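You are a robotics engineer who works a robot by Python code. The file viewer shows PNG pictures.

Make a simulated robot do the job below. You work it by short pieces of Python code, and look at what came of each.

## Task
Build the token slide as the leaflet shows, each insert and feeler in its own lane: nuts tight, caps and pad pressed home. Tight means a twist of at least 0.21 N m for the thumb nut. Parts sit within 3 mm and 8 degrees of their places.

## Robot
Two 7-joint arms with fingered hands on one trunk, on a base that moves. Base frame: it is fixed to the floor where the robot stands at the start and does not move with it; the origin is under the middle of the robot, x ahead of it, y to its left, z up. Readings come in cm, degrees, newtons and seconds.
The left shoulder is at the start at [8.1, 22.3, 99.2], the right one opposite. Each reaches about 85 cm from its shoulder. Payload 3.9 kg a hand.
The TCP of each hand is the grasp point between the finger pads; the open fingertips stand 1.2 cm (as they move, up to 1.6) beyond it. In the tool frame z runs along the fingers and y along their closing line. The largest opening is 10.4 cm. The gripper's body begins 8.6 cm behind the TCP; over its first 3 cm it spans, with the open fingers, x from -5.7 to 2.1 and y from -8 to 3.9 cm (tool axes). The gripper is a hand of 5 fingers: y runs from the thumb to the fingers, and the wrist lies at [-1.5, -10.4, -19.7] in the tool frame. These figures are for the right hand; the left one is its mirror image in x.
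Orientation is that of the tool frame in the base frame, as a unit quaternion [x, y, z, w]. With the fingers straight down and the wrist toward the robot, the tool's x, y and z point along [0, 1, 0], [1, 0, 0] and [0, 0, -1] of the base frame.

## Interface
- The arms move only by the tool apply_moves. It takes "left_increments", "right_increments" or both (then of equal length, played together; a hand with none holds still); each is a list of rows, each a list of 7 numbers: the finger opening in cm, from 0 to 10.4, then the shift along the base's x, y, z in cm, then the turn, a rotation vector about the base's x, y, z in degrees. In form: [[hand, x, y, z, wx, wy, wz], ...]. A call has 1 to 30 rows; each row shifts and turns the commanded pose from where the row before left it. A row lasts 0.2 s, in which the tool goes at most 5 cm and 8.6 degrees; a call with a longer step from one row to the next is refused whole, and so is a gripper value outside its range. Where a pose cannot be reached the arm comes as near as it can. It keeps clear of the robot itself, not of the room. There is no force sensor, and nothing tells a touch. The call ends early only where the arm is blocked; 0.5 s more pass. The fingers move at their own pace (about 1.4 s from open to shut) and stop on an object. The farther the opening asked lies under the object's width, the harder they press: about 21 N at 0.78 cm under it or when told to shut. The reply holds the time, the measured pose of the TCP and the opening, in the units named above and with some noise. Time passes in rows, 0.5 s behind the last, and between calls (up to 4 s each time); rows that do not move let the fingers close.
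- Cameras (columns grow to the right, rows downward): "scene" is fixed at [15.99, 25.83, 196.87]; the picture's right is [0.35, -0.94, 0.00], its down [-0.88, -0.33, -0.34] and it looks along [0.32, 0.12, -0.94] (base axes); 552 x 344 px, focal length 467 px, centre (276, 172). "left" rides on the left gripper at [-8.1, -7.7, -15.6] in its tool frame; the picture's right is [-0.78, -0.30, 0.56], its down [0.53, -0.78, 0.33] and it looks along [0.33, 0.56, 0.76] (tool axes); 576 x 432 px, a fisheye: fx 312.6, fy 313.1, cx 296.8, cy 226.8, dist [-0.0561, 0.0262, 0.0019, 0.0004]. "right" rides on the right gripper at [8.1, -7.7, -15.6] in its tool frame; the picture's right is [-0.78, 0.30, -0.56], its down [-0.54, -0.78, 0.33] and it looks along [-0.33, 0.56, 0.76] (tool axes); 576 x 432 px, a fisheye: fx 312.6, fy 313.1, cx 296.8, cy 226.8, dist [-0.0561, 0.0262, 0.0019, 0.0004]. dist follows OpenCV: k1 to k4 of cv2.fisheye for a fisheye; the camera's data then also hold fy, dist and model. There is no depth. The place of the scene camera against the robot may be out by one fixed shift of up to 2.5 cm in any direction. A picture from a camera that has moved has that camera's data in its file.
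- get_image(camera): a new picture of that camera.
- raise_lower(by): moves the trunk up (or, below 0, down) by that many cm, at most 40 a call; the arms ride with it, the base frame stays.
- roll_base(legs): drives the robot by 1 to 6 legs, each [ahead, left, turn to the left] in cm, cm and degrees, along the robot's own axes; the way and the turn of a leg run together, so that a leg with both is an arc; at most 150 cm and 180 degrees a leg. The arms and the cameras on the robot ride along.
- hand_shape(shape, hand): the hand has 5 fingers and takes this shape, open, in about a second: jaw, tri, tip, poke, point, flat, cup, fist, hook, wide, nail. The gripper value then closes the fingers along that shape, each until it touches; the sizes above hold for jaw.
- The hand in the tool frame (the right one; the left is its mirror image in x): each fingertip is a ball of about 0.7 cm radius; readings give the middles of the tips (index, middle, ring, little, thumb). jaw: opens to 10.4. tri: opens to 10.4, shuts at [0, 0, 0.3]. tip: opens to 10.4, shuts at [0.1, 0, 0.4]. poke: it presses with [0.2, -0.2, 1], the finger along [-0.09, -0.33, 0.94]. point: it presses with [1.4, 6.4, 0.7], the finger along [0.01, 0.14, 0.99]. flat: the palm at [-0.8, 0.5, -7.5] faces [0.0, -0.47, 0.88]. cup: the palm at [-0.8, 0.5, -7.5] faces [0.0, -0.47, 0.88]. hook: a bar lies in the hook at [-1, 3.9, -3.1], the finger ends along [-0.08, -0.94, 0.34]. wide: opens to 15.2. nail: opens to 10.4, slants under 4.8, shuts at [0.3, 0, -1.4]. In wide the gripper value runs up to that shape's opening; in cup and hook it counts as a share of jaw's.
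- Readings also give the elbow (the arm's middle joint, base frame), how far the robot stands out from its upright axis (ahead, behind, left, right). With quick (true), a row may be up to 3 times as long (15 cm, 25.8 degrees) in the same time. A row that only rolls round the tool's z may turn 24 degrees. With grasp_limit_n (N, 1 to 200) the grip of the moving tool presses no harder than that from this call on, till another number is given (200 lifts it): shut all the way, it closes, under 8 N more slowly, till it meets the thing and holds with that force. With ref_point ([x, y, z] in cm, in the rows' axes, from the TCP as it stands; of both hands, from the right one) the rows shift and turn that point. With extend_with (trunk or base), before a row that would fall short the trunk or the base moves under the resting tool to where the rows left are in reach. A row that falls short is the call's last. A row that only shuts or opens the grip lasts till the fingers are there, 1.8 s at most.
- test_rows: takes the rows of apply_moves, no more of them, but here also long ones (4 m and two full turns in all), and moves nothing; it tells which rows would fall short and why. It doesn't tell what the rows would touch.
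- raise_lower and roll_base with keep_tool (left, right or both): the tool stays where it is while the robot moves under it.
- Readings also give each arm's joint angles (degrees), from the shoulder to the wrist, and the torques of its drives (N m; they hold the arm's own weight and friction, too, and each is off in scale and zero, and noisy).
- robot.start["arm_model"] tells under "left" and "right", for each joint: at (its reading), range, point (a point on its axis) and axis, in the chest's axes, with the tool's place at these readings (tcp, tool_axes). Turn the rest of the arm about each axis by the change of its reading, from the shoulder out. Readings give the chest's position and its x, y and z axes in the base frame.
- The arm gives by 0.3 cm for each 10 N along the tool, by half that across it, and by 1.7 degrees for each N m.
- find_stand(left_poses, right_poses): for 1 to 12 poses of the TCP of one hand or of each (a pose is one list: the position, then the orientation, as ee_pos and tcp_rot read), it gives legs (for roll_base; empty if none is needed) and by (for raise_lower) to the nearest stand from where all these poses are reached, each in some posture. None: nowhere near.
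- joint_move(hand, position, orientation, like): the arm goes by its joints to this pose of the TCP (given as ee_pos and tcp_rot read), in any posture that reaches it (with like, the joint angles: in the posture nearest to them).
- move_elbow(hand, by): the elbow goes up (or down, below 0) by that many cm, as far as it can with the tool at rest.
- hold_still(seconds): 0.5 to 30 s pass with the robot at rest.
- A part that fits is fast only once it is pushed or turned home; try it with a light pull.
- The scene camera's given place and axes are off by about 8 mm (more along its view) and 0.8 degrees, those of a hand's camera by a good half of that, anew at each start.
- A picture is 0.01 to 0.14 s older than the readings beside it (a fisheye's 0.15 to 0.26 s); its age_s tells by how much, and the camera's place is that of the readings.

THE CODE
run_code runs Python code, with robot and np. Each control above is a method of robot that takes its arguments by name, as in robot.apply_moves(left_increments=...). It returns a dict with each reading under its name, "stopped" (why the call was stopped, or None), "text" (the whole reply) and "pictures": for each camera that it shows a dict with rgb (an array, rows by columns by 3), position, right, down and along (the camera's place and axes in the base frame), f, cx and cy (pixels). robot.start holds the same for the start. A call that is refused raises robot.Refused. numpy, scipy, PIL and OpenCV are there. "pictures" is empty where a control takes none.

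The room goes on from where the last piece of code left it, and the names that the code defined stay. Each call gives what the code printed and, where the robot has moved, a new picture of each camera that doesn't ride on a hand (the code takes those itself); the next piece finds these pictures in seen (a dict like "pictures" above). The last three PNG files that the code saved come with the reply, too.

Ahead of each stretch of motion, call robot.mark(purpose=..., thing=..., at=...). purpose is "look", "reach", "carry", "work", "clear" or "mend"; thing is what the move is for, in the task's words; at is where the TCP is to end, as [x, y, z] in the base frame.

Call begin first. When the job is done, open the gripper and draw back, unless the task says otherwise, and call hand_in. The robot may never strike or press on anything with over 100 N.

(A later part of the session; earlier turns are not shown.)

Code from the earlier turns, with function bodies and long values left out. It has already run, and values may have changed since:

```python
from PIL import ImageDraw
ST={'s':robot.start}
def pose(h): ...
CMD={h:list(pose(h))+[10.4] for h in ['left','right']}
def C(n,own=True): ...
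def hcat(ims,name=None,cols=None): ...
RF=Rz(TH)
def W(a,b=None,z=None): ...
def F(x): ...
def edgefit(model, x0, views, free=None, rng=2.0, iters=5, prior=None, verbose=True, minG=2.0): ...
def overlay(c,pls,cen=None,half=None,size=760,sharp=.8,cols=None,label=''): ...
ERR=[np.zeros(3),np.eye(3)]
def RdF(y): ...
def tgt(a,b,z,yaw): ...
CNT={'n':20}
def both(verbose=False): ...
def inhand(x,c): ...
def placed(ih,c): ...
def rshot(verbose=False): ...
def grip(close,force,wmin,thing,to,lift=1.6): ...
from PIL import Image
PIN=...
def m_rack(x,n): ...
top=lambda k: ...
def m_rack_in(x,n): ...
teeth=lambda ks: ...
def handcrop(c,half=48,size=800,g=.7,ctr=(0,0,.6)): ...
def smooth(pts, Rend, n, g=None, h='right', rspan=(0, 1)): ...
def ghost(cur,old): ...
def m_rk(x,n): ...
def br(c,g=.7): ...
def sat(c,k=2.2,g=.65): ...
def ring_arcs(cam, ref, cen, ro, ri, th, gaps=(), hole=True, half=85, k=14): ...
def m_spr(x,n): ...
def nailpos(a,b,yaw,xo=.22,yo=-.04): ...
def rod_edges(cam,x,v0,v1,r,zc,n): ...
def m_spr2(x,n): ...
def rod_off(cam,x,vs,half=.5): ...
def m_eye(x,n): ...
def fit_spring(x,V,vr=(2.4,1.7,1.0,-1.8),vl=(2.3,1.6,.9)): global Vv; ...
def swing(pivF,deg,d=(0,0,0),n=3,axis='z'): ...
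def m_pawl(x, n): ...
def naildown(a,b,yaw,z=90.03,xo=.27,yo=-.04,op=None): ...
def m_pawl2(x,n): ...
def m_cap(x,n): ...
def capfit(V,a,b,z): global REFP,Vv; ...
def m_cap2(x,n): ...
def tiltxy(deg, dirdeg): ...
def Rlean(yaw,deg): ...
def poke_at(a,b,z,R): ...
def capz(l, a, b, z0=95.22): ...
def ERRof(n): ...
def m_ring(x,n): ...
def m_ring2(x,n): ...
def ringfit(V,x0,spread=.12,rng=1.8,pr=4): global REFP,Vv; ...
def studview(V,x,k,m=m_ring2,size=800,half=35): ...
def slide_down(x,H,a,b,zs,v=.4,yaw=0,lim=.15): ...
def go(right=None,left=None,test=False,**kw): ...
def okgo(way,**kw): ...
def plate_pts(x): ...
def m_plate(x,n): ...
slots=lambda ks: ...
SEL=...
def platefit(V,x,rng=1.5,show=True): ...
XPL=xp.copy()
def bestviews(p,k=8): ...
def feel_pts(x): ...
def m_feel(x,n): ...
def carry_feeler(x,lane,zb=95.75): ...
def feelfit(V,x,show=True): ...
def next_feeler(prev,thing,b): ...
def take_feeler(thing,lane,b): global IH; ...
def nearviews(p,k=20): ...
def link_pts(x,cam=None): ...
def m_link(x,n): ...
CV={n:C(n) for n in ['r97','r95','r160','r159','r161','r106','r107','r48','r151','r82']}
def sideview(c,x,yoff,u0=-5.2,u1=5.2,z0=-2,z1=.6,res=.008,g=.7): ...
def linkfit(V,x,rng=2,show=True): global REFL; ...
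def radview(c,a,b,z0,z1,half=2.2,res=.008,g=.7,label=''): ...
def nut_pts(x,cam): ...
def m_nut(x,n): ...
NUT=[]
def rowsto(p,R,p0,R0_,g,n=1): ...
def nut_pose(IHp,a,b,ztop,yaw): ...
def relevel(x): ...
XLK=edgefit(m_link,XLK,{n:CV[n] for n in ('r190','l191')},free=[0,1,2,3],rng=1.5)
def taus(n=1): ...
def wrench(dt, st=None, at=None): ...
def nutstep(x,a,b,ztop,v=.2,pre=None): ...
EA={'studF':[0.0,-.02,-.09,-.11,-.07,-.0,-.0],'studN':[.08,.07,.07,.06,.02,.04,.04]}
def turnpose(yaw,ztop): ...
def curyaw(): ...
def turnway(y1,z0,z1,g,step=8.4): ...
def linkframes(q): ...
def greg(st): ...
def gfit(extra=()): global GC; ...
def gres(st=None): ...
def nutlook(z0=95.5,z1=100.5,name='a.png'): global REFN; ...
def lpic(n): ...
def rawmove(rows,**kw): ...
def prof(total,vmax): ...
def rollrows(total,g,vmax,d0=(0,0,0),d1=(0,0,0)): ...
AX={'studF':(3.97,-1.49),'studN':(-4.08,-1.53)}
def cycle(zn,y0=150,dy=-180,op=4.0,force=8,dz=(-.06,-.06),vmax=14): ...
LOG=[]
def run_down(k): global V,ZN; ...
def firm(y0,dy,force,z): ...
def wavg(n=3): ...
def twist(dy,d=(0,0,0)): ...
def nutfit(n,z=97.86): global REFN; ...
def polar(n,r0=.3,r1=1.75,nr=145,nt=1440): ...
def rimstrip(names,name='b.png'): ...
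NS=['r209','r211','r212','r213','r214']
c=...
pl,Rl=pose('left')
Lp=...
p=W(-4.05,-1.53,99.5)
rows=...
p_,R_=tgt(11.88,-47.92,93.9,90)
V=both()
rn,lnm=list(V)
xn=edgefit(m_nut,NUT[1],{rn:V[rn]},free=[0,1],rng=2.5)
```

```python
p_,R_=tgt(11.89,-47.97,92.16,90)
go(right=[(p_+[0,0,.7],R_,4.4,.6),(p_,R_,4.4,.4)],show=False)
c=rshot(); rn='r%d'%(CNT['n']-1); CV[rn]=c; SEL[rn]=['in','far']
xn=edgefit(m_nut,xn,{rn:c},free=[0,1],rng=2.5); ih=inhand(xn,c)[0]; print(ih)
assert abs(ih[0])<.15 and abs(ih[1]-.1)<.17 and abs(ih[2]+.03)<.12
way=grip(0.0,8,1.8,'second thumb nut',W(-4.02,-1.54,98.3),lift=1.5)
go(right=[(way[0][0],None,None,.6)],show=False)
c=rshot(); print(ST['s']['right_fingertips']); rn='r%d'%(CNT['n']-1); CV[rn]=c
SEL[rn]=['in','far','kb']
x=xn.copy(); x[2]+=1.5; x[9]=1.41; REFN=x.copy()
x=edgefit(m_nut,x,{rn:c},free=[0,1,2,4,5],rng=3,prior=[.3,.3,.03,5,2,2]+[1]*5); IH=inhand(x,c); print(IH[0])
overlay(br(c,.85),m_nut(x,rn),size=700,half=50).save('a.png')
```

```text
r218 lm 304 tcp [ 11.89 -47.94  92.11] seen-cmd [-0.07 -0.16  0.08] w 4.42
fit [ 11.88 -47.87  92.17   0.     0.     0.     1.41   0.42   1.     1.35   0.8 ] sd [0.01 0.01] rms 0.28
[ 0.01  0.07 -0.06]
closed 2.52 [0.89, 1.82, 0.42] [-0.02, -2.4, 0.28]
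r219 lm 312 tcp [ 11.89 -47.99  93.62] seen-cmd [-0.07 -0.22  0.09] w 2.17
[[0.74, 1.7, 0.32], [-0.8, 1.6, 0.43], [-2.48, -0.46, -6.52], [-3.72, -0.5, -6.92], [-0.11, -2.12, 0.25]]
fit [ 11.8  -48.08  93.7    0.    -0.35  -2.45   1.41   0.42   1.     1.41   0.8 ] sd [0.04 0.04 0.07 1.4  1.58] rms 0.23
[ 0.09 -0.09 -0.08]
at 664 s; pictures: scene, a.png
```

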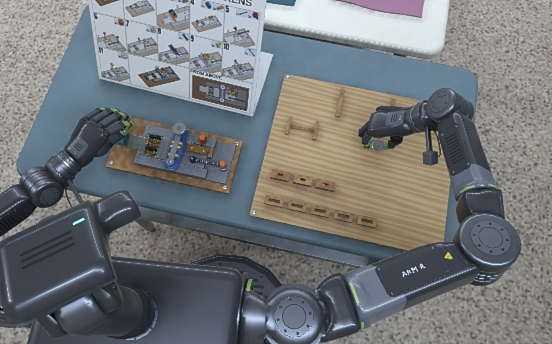

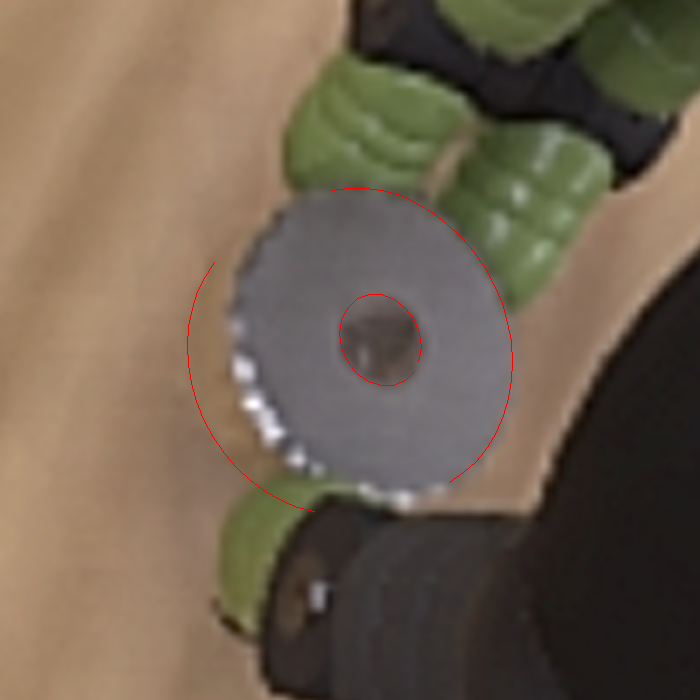

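```python
STUD='studN'; ERRn=RF@[.03,-.22,.08]
p_,R_=nut_pose(IH[0],-4.02,-1.54,99.8,140); p_=p_-ERRn
okgo(smooth([W(11.4,-46,96.2),W(7.5,-33,100),W(1.5,-16,101.3),W(-3.3,-4.2,101.1),p_],R_,20,None,rspan=(.35,.95)),show=False); ERR[0]=ERRn
V=both(); rn,lnm=list(V); x=relevel(np.r_[placed(IH,V[rn]),x[6:]]); print(x); CV.update(V); REFN=x.copy(); print(ST['s']['right_fingertips'],ST['s']['right_joint angles'],np.round(wrench(gres())[0],2))
SEL[rn]=['in','far','kb']; SEL[lnm]=['silL','silR','kb','bb','bsL','bsR']; REFL=XLK.copy(); SEL[rn+'k']=['out-1','in-1','bar+1','bar-1']; CV[rn+'k']=V[rn]
hcat([overlay(br(V[rn],.85),m_nut(x,rn)+m_link(XLK,rn+'k')+m_plate(XPL,'r194p'),size=800,half=60,cen=W(-3,-1.5,98)),overlay(br(V[lnm],.85),m_nut(x,lnm),size=800,half=50)],'a.png')
radview(V[lnm],-4.02,-1.54,95.5,101).save('b.png')
```

```text
pic 220 lm 35 132 tcp(F) [-4.09 -1.4  99.68] seen-cmd [-0.02 -0.21  0.04] w 2.17
[-4.07 -1.53 99.76  0.    1.71 -2.28  1.41  0.42  1.    1.41  0.8 ]
[[0.87, 1.57, 0.46], [-0.96, 1.54, 0.27], [-2.6, -0.51, -6.51], [-3.72, -0.5, -6.92], [-0.12, -2.15, 0.32]] [92.8, 11.8, -96.8, 89.5, 125.1, -64.4, -64.6] [-0.   -0.18  0.4  -0.   -0.   -0.01]
at 669 s; pictures: scene, a.png, b.png
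```

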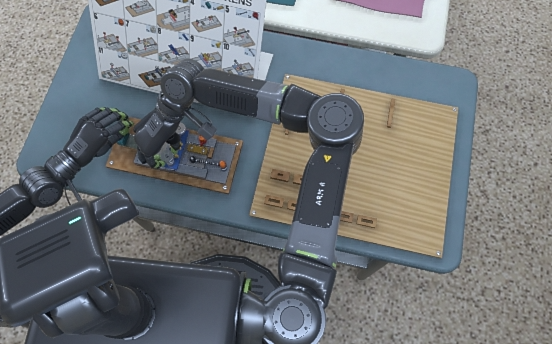

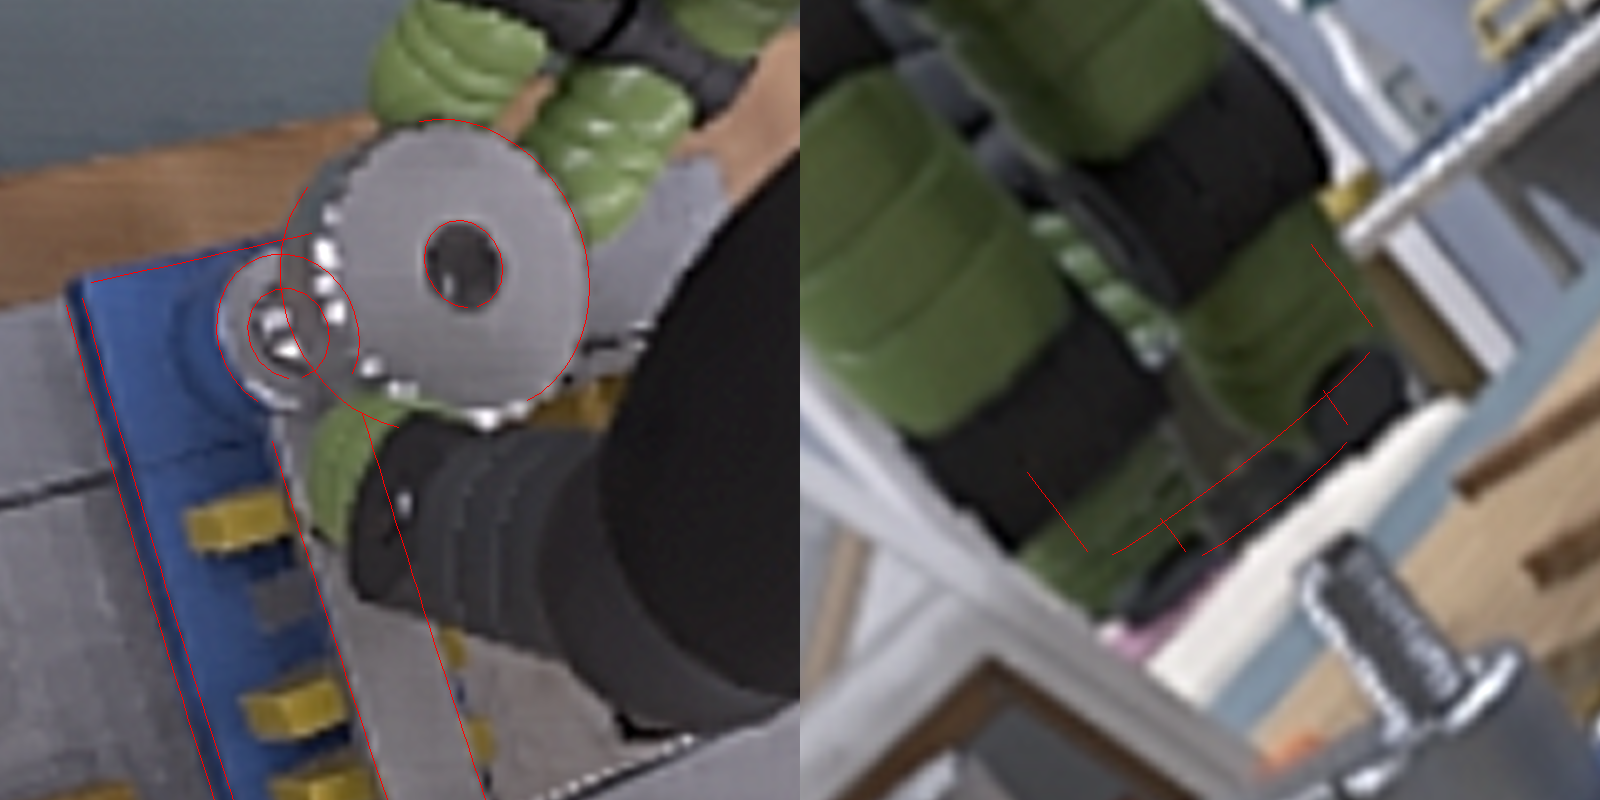

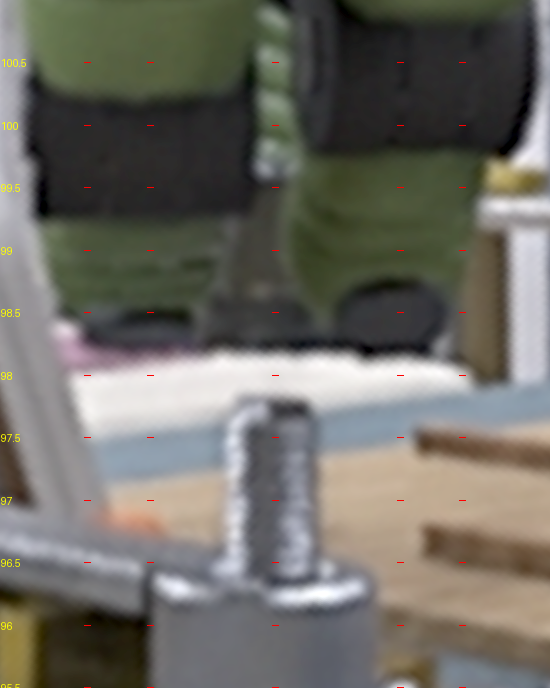

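```python
x[2]=99.70; x[4]=x[5]=0; SEL[rn]=['in','far','kb']
x=edgefit(m_nut,x,{rn:V[rn]},free=[0,1,4,5],rng=2,prior=[.3,.3,.03,5,1,1]+[1]*5); IH=inhand(x,V[rn]); print(IH[0])
def nutdown(d,v=.12,pre=None):
    global V,x
    p0=CMD['right'][0]; d=RF@np.array(d,float)
    go(right=([(p0+d+[0,0,pre],None,None,.4)] if pre else [])+[(p0+d,None,None,v)],show=False)
    V=both(); rn,lnm=list(V); x=relevel(np.r_[placed(IH,V[rn]),x[6:]]); w_=wrench(gres())[0]; print('nut if rigid',x[:3],'wrench',np.round(w_,2))
    hcat([handcrop(V[rn],half=45,size=625),radview(V[lnm],*PIN[STUD][:2],95.5,100.5)],'a.png'); return w_
w_=nutdown([(-4.02-x[0])*.8,(-1.54-x[1])*.8,98.98-x[2]],v=.14,pre=.42)
```

```text
fit [-4.03 -1.5  99.7   0.    0.67 -0.64  1.41  0.42  1.    1.41  0.8 ] sd [0.01 0.01 0.92 1.22] rms 0.33
[ 0.05 -0.11 -0.02]
pic 221 lm 37 131 tcp(F) [-4.04 -1.46 99.  ] seen-cmd [ 0.02 -0.24  0.08] w 2.16
nut if rigid [-3.98 -1.57 99.01] wrench [ 0.08 -0.32  0.42  0.04  0.01 -0.01]
at 671 s; pictures: scene, a.png
```

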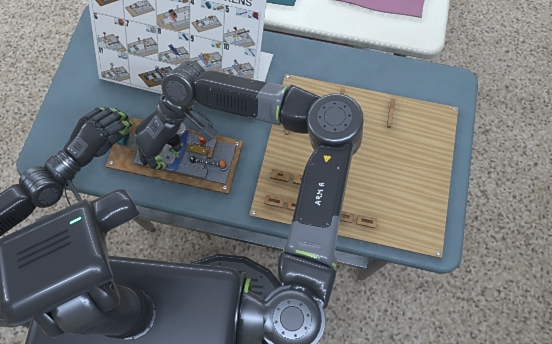

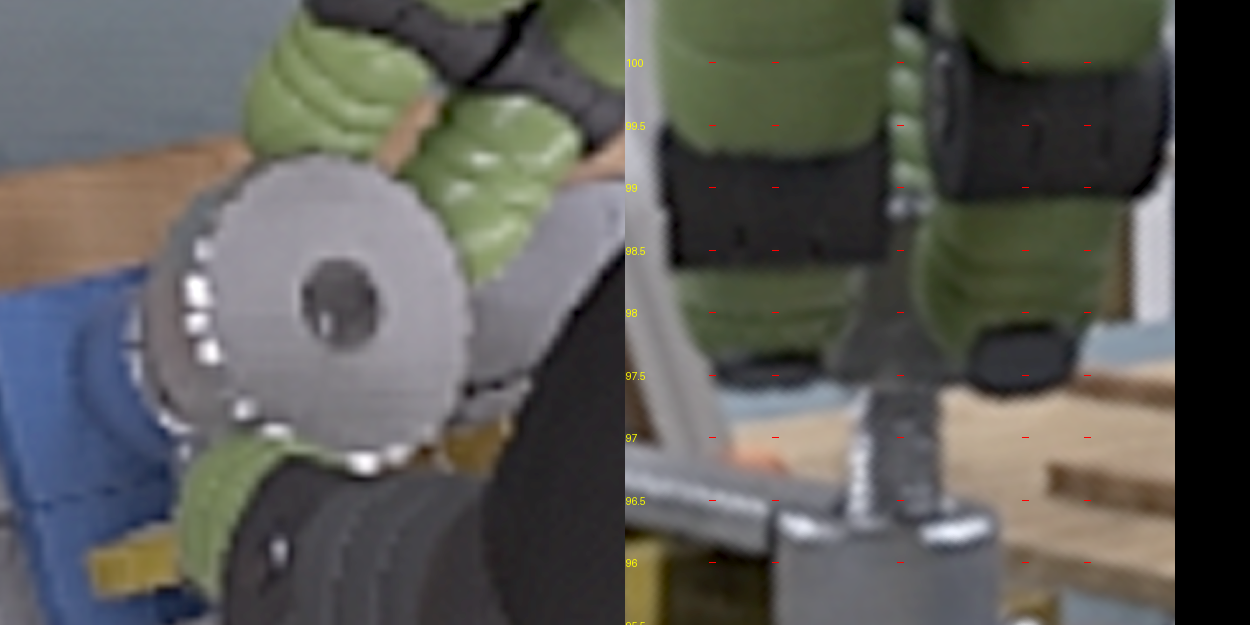

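```python
w_=nutdown([0,0,-.72],v=.15)
```

```text
pic 222 lm 34 112 tcp(F) [-4.05 -1.44 98.42] seen-cmd [ 0.01 -0.22  0.22] w 2.06
nut if rigid [-4.   -1.55 98.44] wrench [ 1.14  0.42 -1.8   0.05 -0.01 -0.01]
at 673 s; pictures: scene, a.png
```

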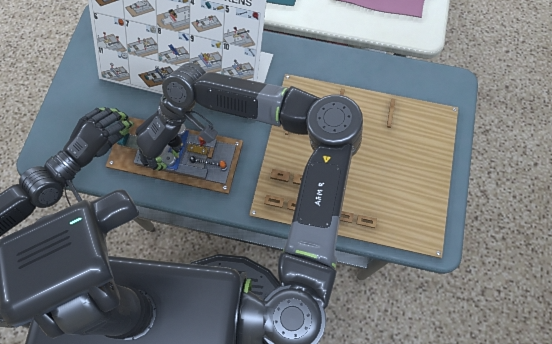

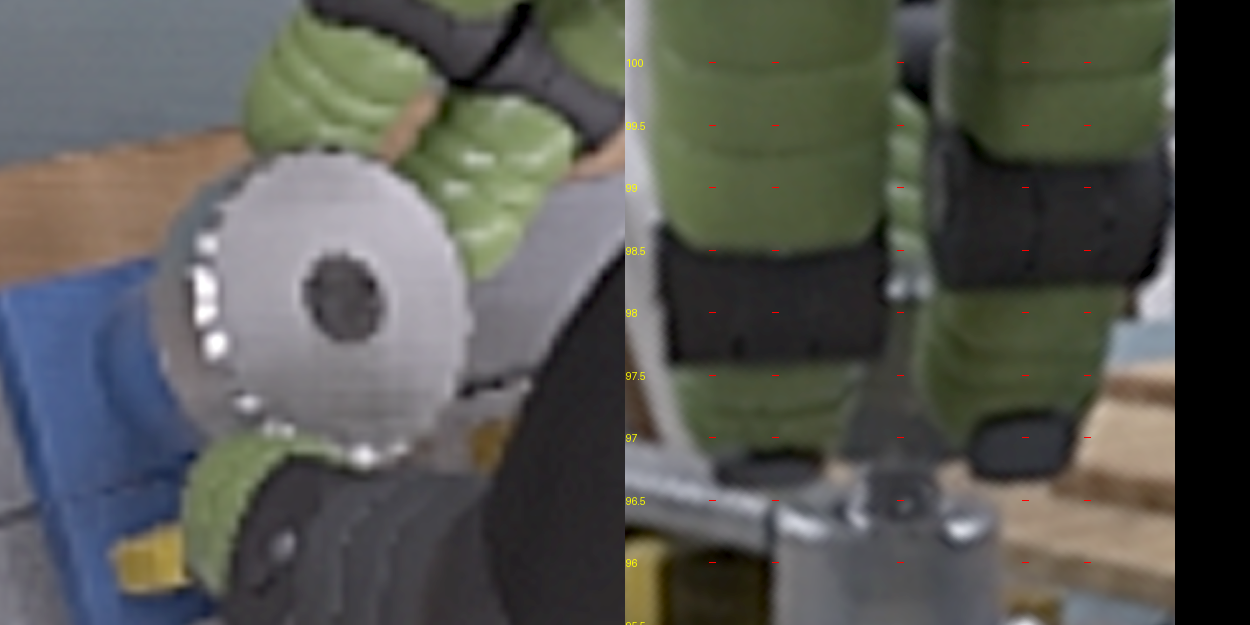

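```python
IHN=np.array([.04,-.09,-.02]); ADJ=np.array([-.02,-.01,0]); EA['studN'][-1]=EA['studN'][-2]=.02
print(F(turnpose(140,98.28)[0]),F(CMD['right'][0]))
robot.mark(purpose='work',thing='second thumb nut',at=list(W(-4.02,-1.54,97.7)))
okgo(turnway(-30,98.24,98.18,0.0),w=8.55,show=False)
ZN=98.35; V,x=nutlook(); print(ST['s']['right_joint angles'],F(CMD['right'][0]))
LC=C('l222')
hcat([radview(lpic(n),*PIN[STUD][:2],96,99,half=2,res=.005,label=n) for n in ['l222',list(V)[1]]],'b.png',2)
```

```text
[-4.1  -1.26 98.18] [-4.05 -1.22 98.2 ]
pic 223 lm 188 148 tcp(F) [-4.07 -1.66 98.24] seen-cmd [-0.01  0.11  0.2 ] w 2.24
yaw -30 nut(right cam) [-4.06 -1.54 98.35] tips [0.83, 1.75, 0.41] [-0.94, 1.5, 0.43] [-0.03, -2.06, 0.19]
wrench [-0.93 -0.45 -3.25 -0.01 -0.01  0.02] res [-0.83 -0.48 -0.97  0.28  0.44  0.23 -0.08]
[91.3, -8.0, -96.9, 102.3, 68.7, -114.0, 144.9] [-4.06 -1.77 98.04]
at 678 s; pictures: scene, a.png, b.png
```

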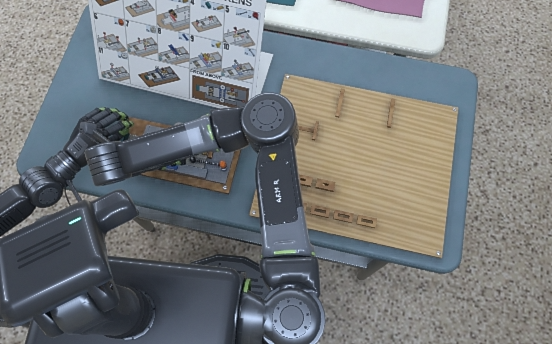

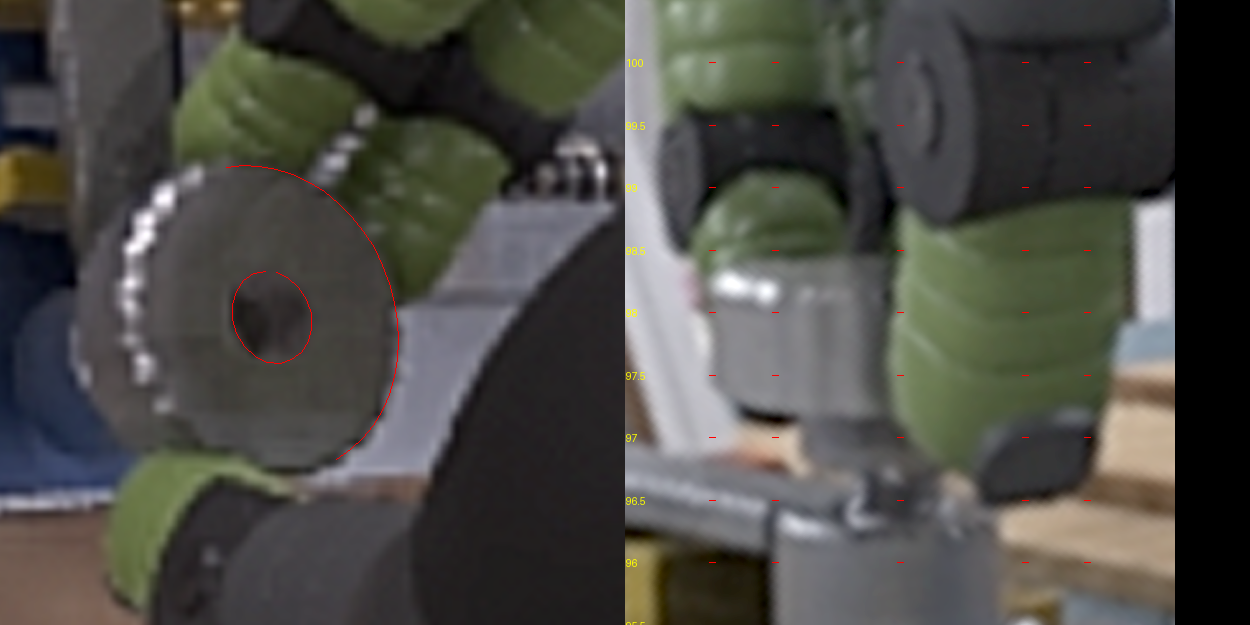

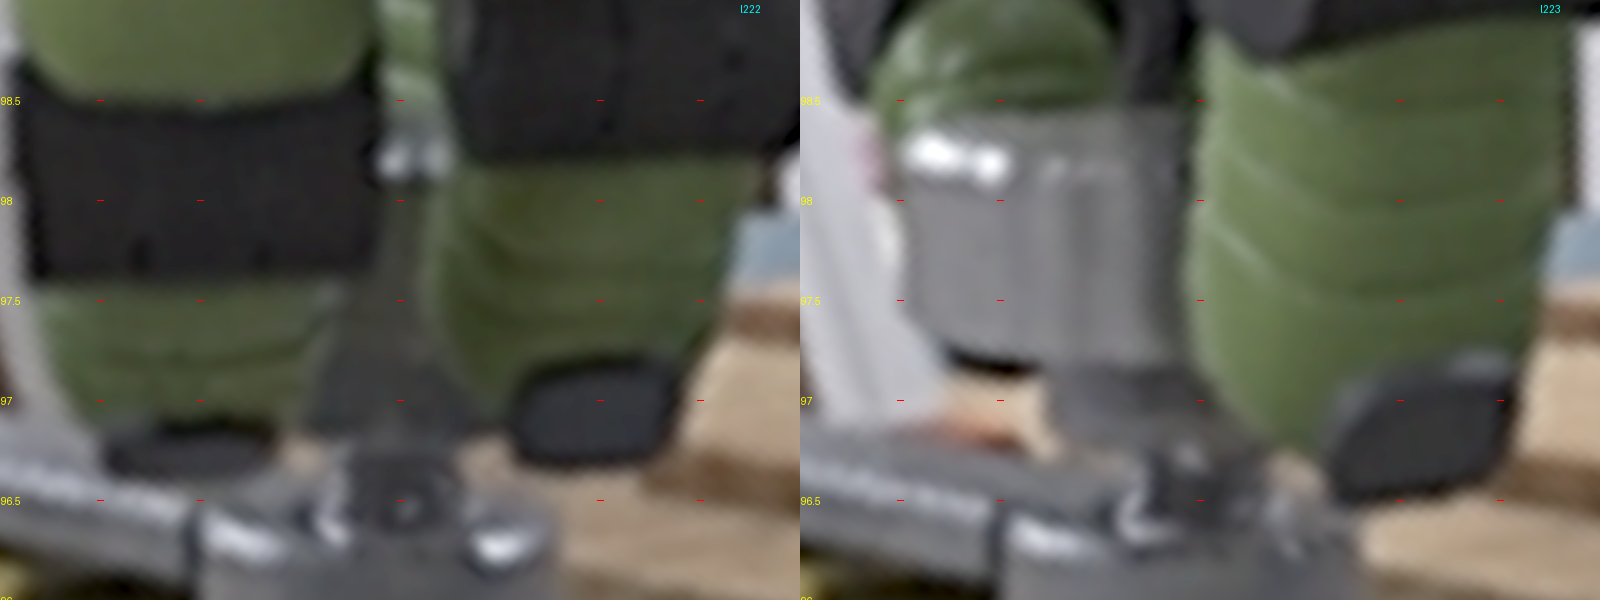

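```python
def run_down(k,y0=156):
    global ZN,V
    ims=[]
    for i in range(k):
        cycle(max(ZN+.03,97.88),y0=y0,dz=(-.04,-.06)); ZN-=.0625
        V,x=nutlook(); w_=wrench(gres())[0]; LOG.append((list(V)[0],ZN,x[2],w_))
        ims.append(radview(lpic(list(V)[1]),*PIN[STUD][:2],96,99,half=2,res=.0075,label=list(V)[1]))
        if w_[5]<-.08 or np.abs(w_[:3]).max()>7: print('LOAD'); break
    hcat(ims,'b.png',3)
rows=[[4.0,0,0,0,0,0,15.5]]*12+[[4.0,0,0,0,0,0,-15.]]*12
t=robot.test_rows(right_increments=rows)['text']; print(t[:200]); assert 'every row' in t
ZN=98.3; run_down(3)
```

```text
every row is in reach
right fingertips at the last pose, as now bent (base frame): [[44.7, 62.8, 97.7], [44.0, 61.2, 97.7], [41.6, 60.1, 104.6], [41.3, 59.1, 105.1], [40.8, 63.1, 97.8]]
cycle 27 rows 8.3 s
pic 224 lm 231 134 tcp(F) [-4.06 -1.41 98.26] seen-cmd [0.02 0.12 0.17] w 2.01
yaw -24 nut(right cam) [-4.06 -1.54 98.31] tips [0.85, 1.74, 0.5] [-0.94, 1.65, 0.39] [0.07, -2.0, 0.29]
wrench [-1.32 -3.98 -1.98 -0.02 -0.03 -0.01] res [-0.62  0.35 -1.44  0.38  0.77 -0.58 -0.15]
cycle 27 rows 8.0 s
pic 225 lm 226 140 tcp(F) [-4.04 -1.41 98.16] seen-cmd [0.04 0.12 0.14] w 2.45
yaw -24 nut(right cam) [-4.05 -1.53 98.24] tips [0.89, 1.66, 0.27] [-0.9, 1.72, 0.28] [0.03, -2.0, 0.37]
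wrench [ 0.41 -4.32 -1.1  -0.02 -0.03 -0.01] res [ 0.09  0.98 -1.41  0.01  0.46 -0.82 -0.11]
cycle 27 rows 8.1 s
pic 226 lm 220 142 tcp(F) [-4.11 -1.44 98.15] seen-cmd [-0.03  0.09  0.18] w 2.17
yaw -24 nut(right cam) [-4.05 -1.54 98.18] tips [0.89, 1.79, 0.41] [-0.79, 1.64, 0.51] [0.03, -2.0, 0.37]
wrench [-0.46 -4.5  -0.69 -0.02 -0.04 -0.02] res [ 0.02  0.71 -1.29  0.26  0.58 -0.83 -0.12]
at 704 s; pictures: scene, a.png, b.png
```

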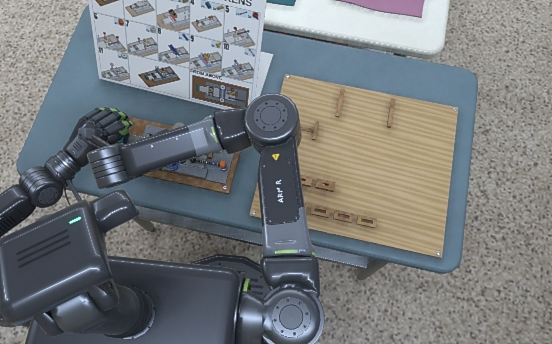

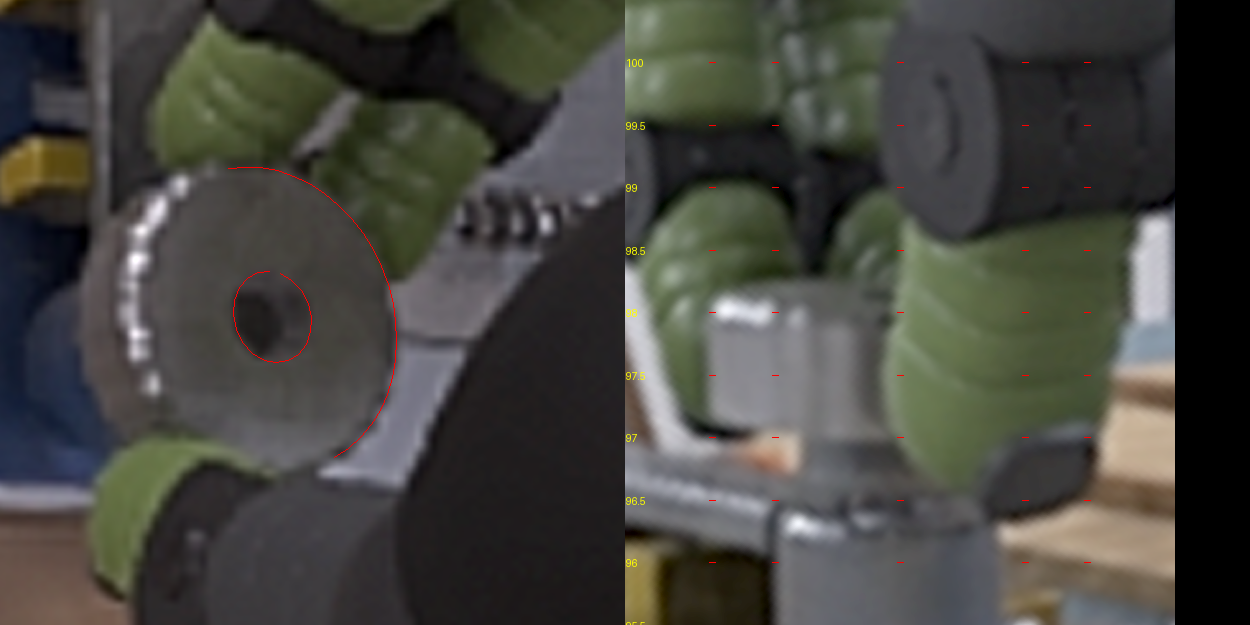

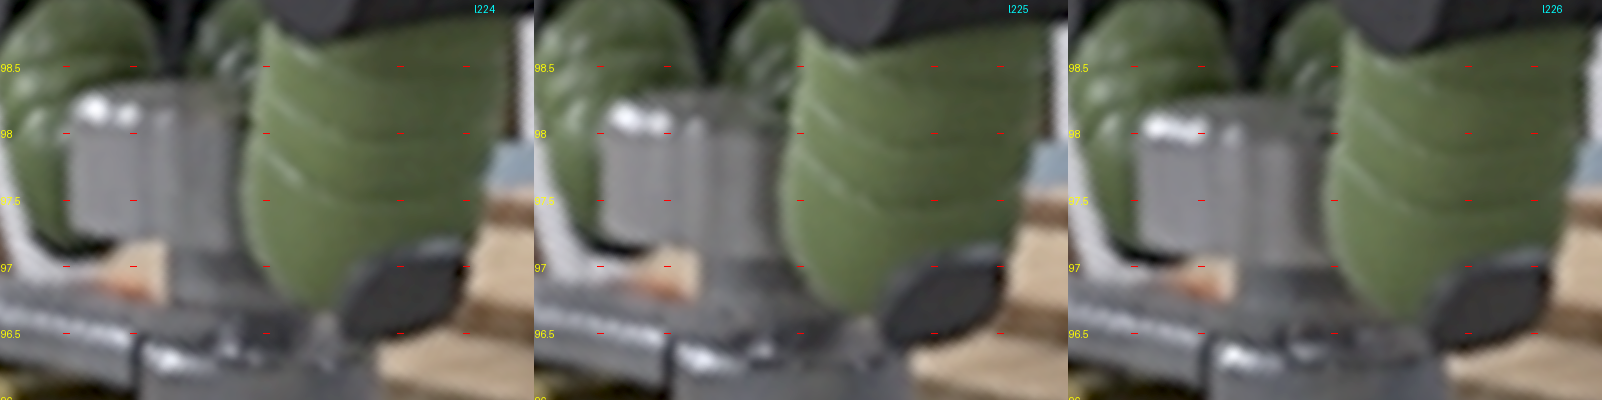

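```python
AX['studN']=(-4.08,-1.46); print(ZN); run_down(4)
```

```text
98.1125
cycle 27 rows 8.2 s
pic 227 lm 229 141 tcp(F) [-4.09 -1.38 98.02] seen-cmd [-0.01  0.08  0.11] w 2.13
yaw -24 nut(right cam) [-4.05 -1.54 98.12] tips [0.88, 1.69, 0.36] [-0.89, 1.69, 0.46] [0.13, -1.94, 0.24]
wrench [-1.67 -1.27 -2.43  0.01 -0.02  0.06] res [-0.44 -0.44 -0.98  0.62  0.6   0.09 -0.14]
cycle 27 rows 8.0 s
pic 228 lm 242 137 tcp(F) [-4.08 -1.39 98.  ] seen-cmd [-0.    0.07  0.16] w 2.17
yaw -24 nut(right cam) [-4.05 -1.53 98.08] tips [0.94, 1.73, 0.36] [-0.89, 1.69, 0.46] [0.06, -2.01, 0.29]
wrench [ 0.54 -2.51 -3.02  0.05  0.01  0.07] res [-0.26  1.29 -1.44  0.22  0.38 -0.25 -0.11]
cycle 27 rows 8.2 s
pic 229 lm 229 141 tcp(F) [-4.07 -1.43 97.94] seen-cmd [0.01 0.03 0.16] w 2.15
yaw -24 nut(right cam) [-4.05 -1.53 98.  ] tips [0.86, 1.76, 0.39] [-0.88, 1.55, 0.46] [0.0, -2.0, 0.36]
wrench [-0.48 -0.72 -2.59  0.04 -0.01  0.05] res [-0.27  0.18 -0.91  0.39  0.33  0.13 -0.07]
cycle 27 rows 8.3 s
pic 230 lm 233 144 tcp(F) [-4.13 -1.46 97.9 ] seen-cmd [-0.05  0.    0.19] w 2.17
yaw -24 nut(right cam) [-4.06 -1.54 97.94] tips [0.86, 1.76, 0.39] [-0.9, 1.65, 0.4] [-0.09, -2.05, 0.19]
wrench [ 2.05  0.55 -2.43  0.03 -0.05  0.01] res [ 0.42  0.44 -0.76 -0.31 -0.29  0.12  0.07]
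at 739 s; pictures: scene, a.png, b.png
```

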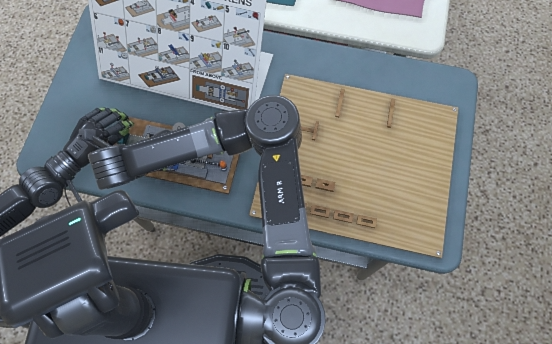

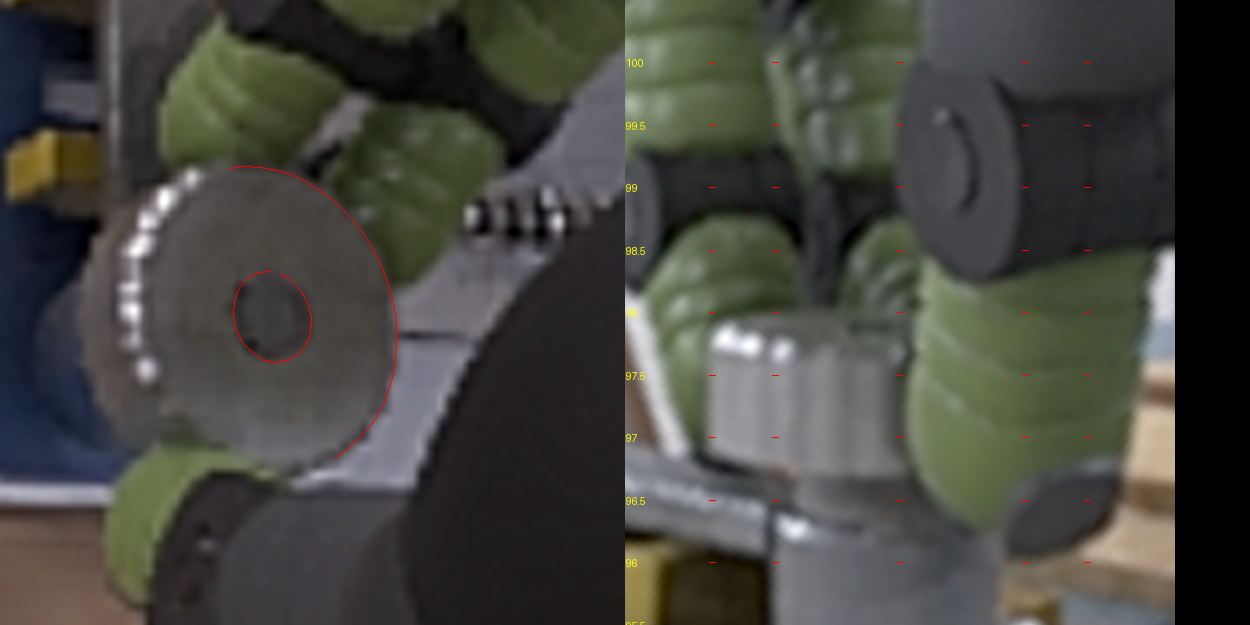

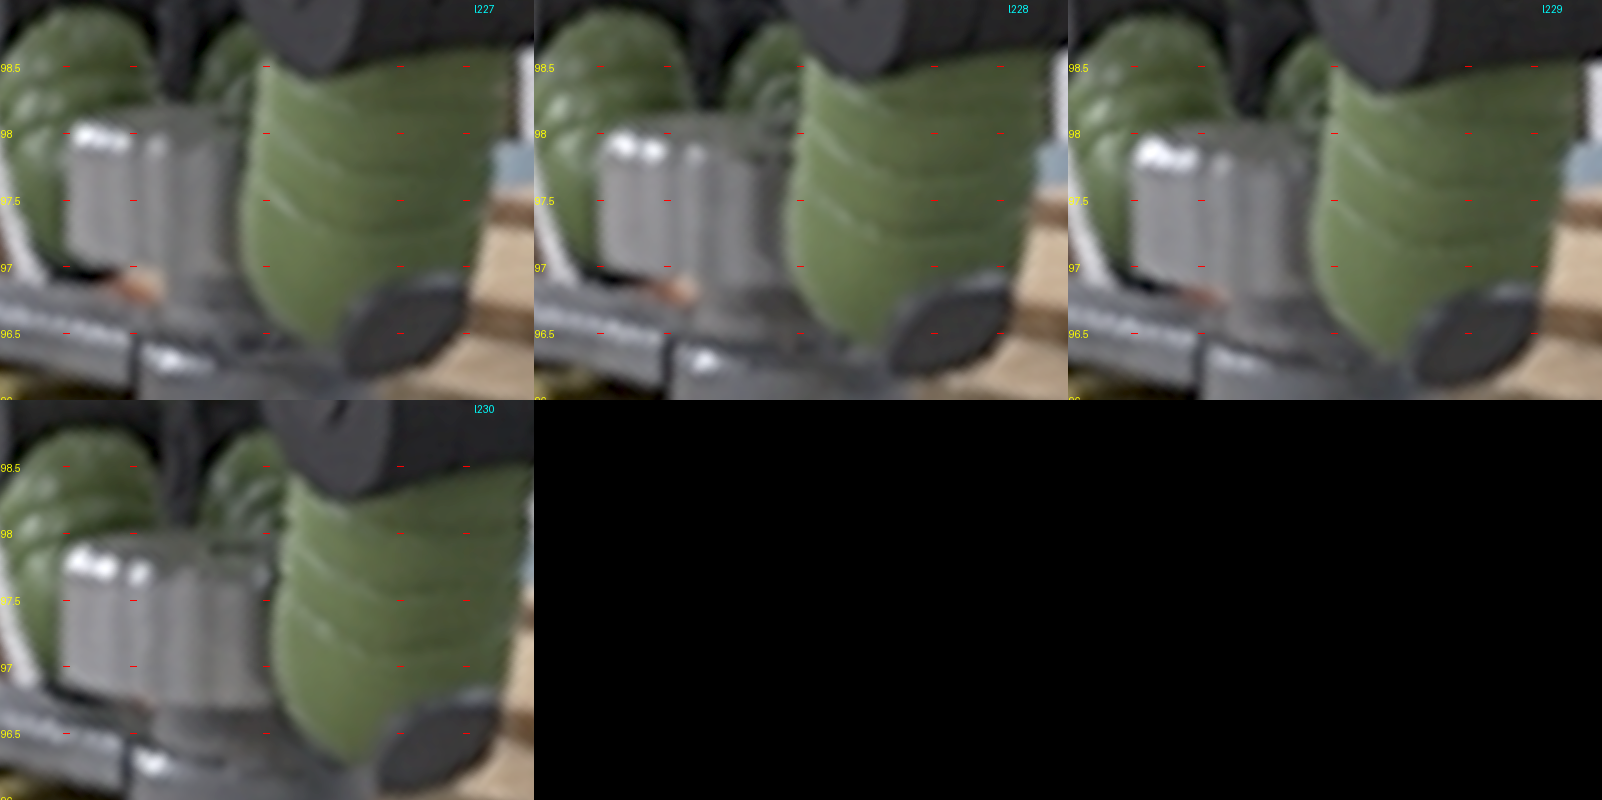

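```python
AX['studN']=(-3.97,-1.45); ZN=97.87
firm(125,-16,21,97.62); g=gres(); print(np.round(wrench(g)[0],2),np.round(g,2),ST['s']['right_fingertips'])
c=rshot(); NS=['r%d'%(CNT['n']-1)]; print('   later',np.round(wrench(gres())[0],2))
for i in range(6):
    if wrench(gres())[0][5]<-.33: break
    w_=twist(-8); c=rshot(); NS.append('r%d'%(CNT['n']-1)); print('   later',np.round(wrench(gres())[0],2))
    if ST['s']['right_fingertips'][4][0]>.2 or np.linalg.norm(w_[:2])>7 or (w_[5]<-.35 and wrench(gres())[0][5]<-.29): break
rimstrip(NS); handcrop(c,half=45,size=520).save('a.png')
```

```text
[ 2.63  0.11  0.46  0.05 -0.01 -0.03] [ 1.03  1.42  0.28 -0.94 -0.47  0.19 -0.09] [[0.95, 1.56, 0.45], [-0.78, 1.78, 0.31], [-2.52, -0.59, -6.33], [-3.66, -0.64, -6.91], [-0.26, -1.9, 0.45]]
r231 lm 58 tcp [-4.16 -1.76 97.72] seen-cmd [-0.19 -0.31  0.1 ] w 1.92
   later [ 2.78  0.18  0.24  0.02  0.01 -0.05]
yaw 101 wrench [ 2.91  0.88 -0.78  0.03 -0.12 -0.28] Ftool [-3.   0.3  0.8] res [ 0.94  1.26 -0.08 -1.04 -0.64  0.14  0.04] tips [[0.98, 1.7, 0.48], [-0.78, 1.78, 0.31], [0.0, -1.82, 0.33]]
r232 lm 89 tcp [-4.1  -1.7  97.71] seen-cmd [-0.13 -0.25  0.09] w 1.93
   later [ 2.71  0.55 -0.56  0.02 -0.05 -0.16]
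yaw 93 wrench [ 1.64  1.03  0.13  0.12 -0.04 -0.22] Ftool [-1.7  0.9 -0.1] res [ 0.98  1.54  0.23 -0.51 -0.32  0.27  0.1 ] tips [[1.0, 1.64, 0.41], [-0.78, 1.78, 0.31], [0.0, -1.82, 0.33]]
r233 lm 109 tcp [-4.14 -1.69 97.72] seen-cmd [-0.17 -0.24  0.1 ] w 1.94
   later [ 2.11  0.02  0.74 -0.01  0.02 -0.08]
yaw 85 wrench [ 3.03  0.63 -0.13  0.03 -0.11 -0.28] Ftool [-3.   0.9  0.1] res [ 1.06  1.18  0.07 -1.21 -0.6  -0.17  0.07] tips [[1.0, 1.64, 0.41], [-0.78, 1.78, 0.31], [0.0, -1.82, 0.33]]
r234 lm 123 tcp [-4.14 -1.66 97.69] seen-cmd [-0.17 -0.21  0.07] w 1.94
   later [ 3.18  0.56  0.04  0.04 -0.03 -0.18]
yaw 77 wrench [ 3.28  1.17  0.04  0.   -0.11 -0.31] Ftool [-2.9  1.9 -0. ] res [ 0.6   1.08  0.4  -1.46 -0.66 -0.27  0.1 ] tips [[1.0, 1.64, 0.41], [-0.78, 1.78, 0.31], [0.0, -1.82, 0.33]]
r235 lm 136 tcp [-4.15 -1.62 97.67] seen-cmd [-0.18 -0.17  0.05] w 1.95
   later [ 3.19  1.21 -0.1   0.02 -0.02 -0.22]
yaw 69 wrench [ 3.01  1.38  0.9   0.01 -0.15 -0.38] Ftool [-2.3  2.4 -0.9] res [ 0.58  0.99  0.84 -1.3  -0.72 -0.29  0.18] tips [[1.0, 1.64, 0.41], [-0.78, 1.78, 0.31], [0.12, -1.83, 0.21]]
r236 lm 156 tcp [-4.2  -1.59 97.69] seen-cmd [-0.23 -0.14  0.07] w 1.95
   later [ 3.07  1.45  0.44  0.02 -0.03 -0.25]
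yaw 61 wrench [ 3.68  2.45 -0.84  0.05 -0.12 -0.35] Ftool [-2.   3.9  0.8] res [ 0.65  1.11  0.33 -1.52 -0.81 -0.3   0.2 ] tips [[1.0, 1.64, 0.41], [-0.78, 1.78, 0.31], [0.0, -1.89, 0.3]]
r237 lm 174 tcp [-4.21 -1.54 97.68] seen-cmd [-0.24 -0.09  0.06] w 1.99
   later [ 3.22  0.86  0.62  0.01 -0.03 -0.27]
at 752 s; pictures: scene, b.png, a.png
```

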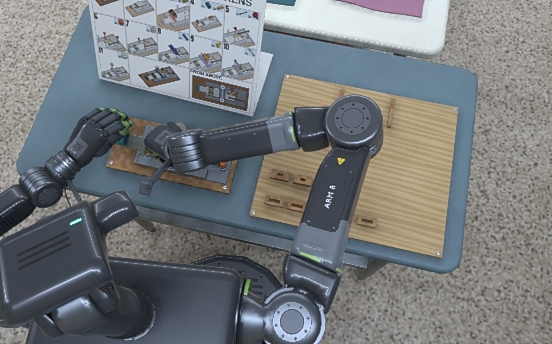

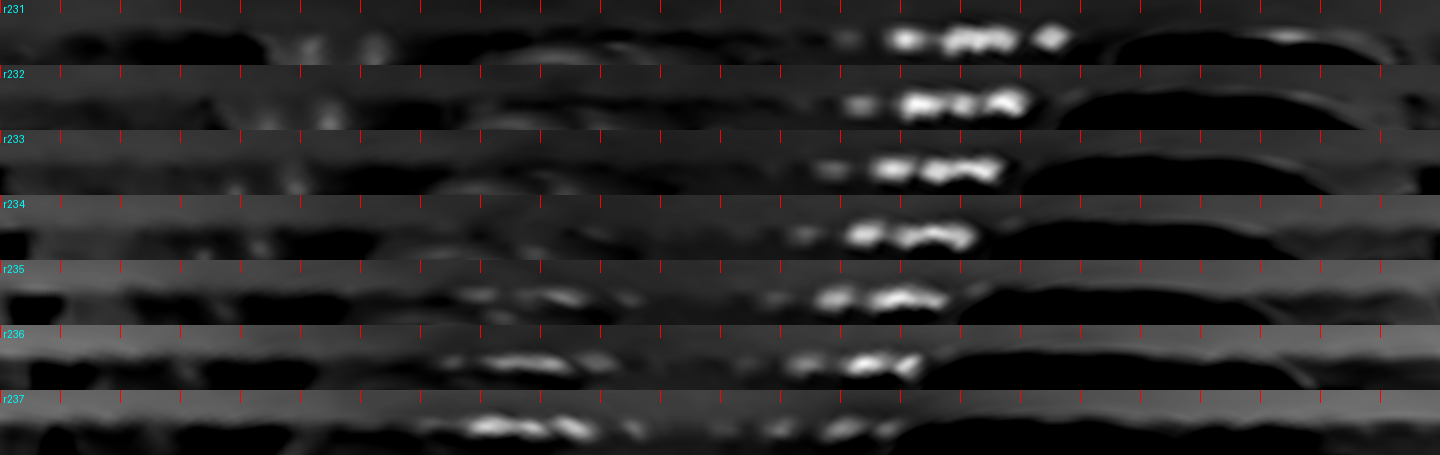

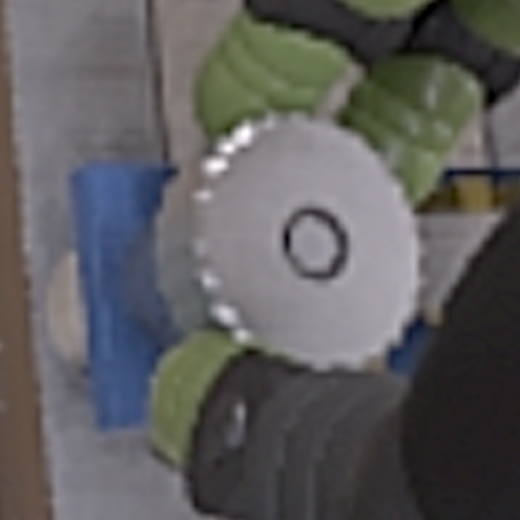

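```python
for i in range(2):
    w_=twist(-8,(0,0,.025)); c=rshot(); NS.append('r%d'%(CNT['n']-1)); w2=wavg(3)
    if ST['s']['right_fingertips'][4][0]>.25 or np.linalg.norm(w_[:2])>7 or w2[5]<-.34: break
rimstrip(NS[-5:]); handcrop(c,half=45,size=520).save('a.png')
```

```text
yaw 53 wrench [ 3.49 -0.95  2.15  0.04  0.06 -0.17] Ftool [-3.4  1.3 -2.2] res [ 0.81  2.6   0.7  -1.67 -0.57 -0.59  0.09] tips [[1.0, 1.64, 0.41], [-0.78, 1.78, 0.31], [0.0, -1.89, 0.3]]
r238 lm 204 tcp [-4.22 -1.52 97.7 ] seen-cmd [-0.25 -0.07  0.06] w 1.98
yaw 53 wrench [ 3.88 -0.91  1.09  0.04 -0.03 -0.28] J7 [0.12 0.14 0.13]
yaw 45 wrench [ 3.35 -2.2   1.91 -0.03  0.01 -0.39] Ftool [-3.9  0.8 -1.9] res [ 1.39  1.92  0.07 -1.77 -0.39 -1.03  0.19] tips [[1.0, 1.64, 0.41], [-0.78, 1.78, 0.31], [0.01, -1.86, 0.33]]
r239 lm 234 tcp [-4.23 -1.51 97.72] seen-cmd [-0.26 -0.06  0.05] w 1.96
yaw 45 wrench [ 3.05 -4.93  1.92  0.01 -0.02 -0.21] J7 [ 0.15  0.15 -0.39]
at 756 s; pictures: scene, b.png, a.png
```

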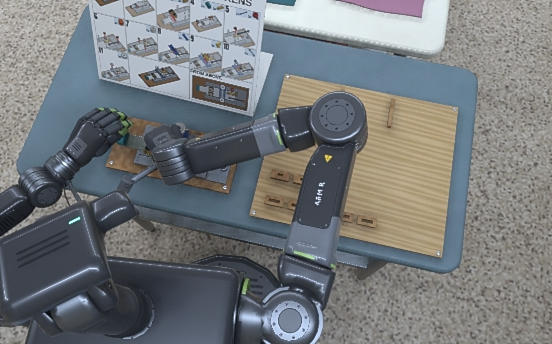

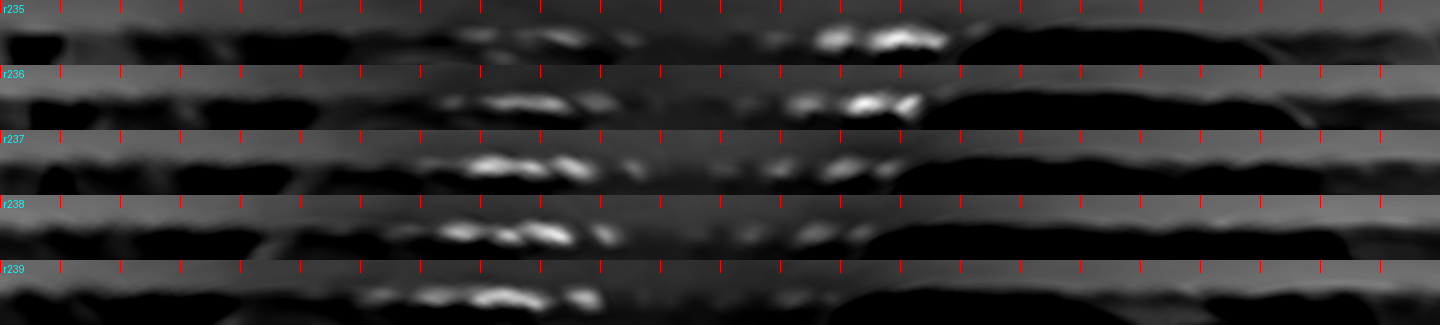

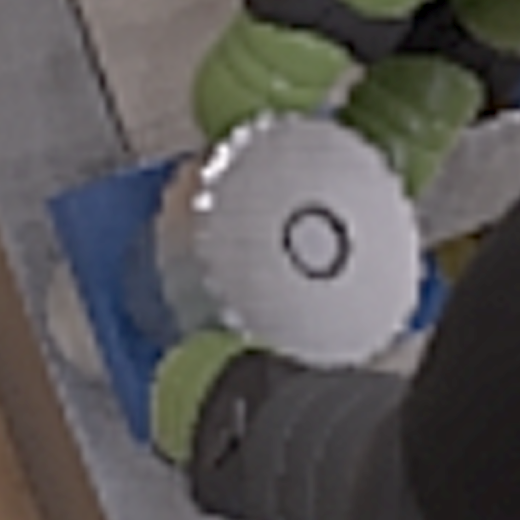

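```python
print(ST['s']['right_fingertips'],np.round(wrench(gres())[0],2))
V,x=nutlook()
```

```text
[[0.8, 1.24, 0.28], [-0.94, 1.56, 0.35], [-2.53, -0.54, -6.57], [-3.68, -0.54, -7.12], [1.55, 0.04, -0.4]] [  2.09 -11.9    3.47   0.    -0.03  -0.03]
pic 240 lm 224 126 tcp(F) [-4.18 -0.98 97.74] seen-cmd [-0.21  0.47  0.07] w 1.27
yaw 45 nut(right cam) [-4.02 -1.51 97.94] tips [0.76, 1.07, 0.37] [-0.94, 1.56, 0.35] [1.48, 0.25, -0.3]
wrench [  2.59 -15.21   3.29   0.05  -0.02  -0.02] res [ 0.93  5.63 -2.63 -0.02  0.65 -2.84 -0.49]
at 757 s; pictures: scene, a.png
```

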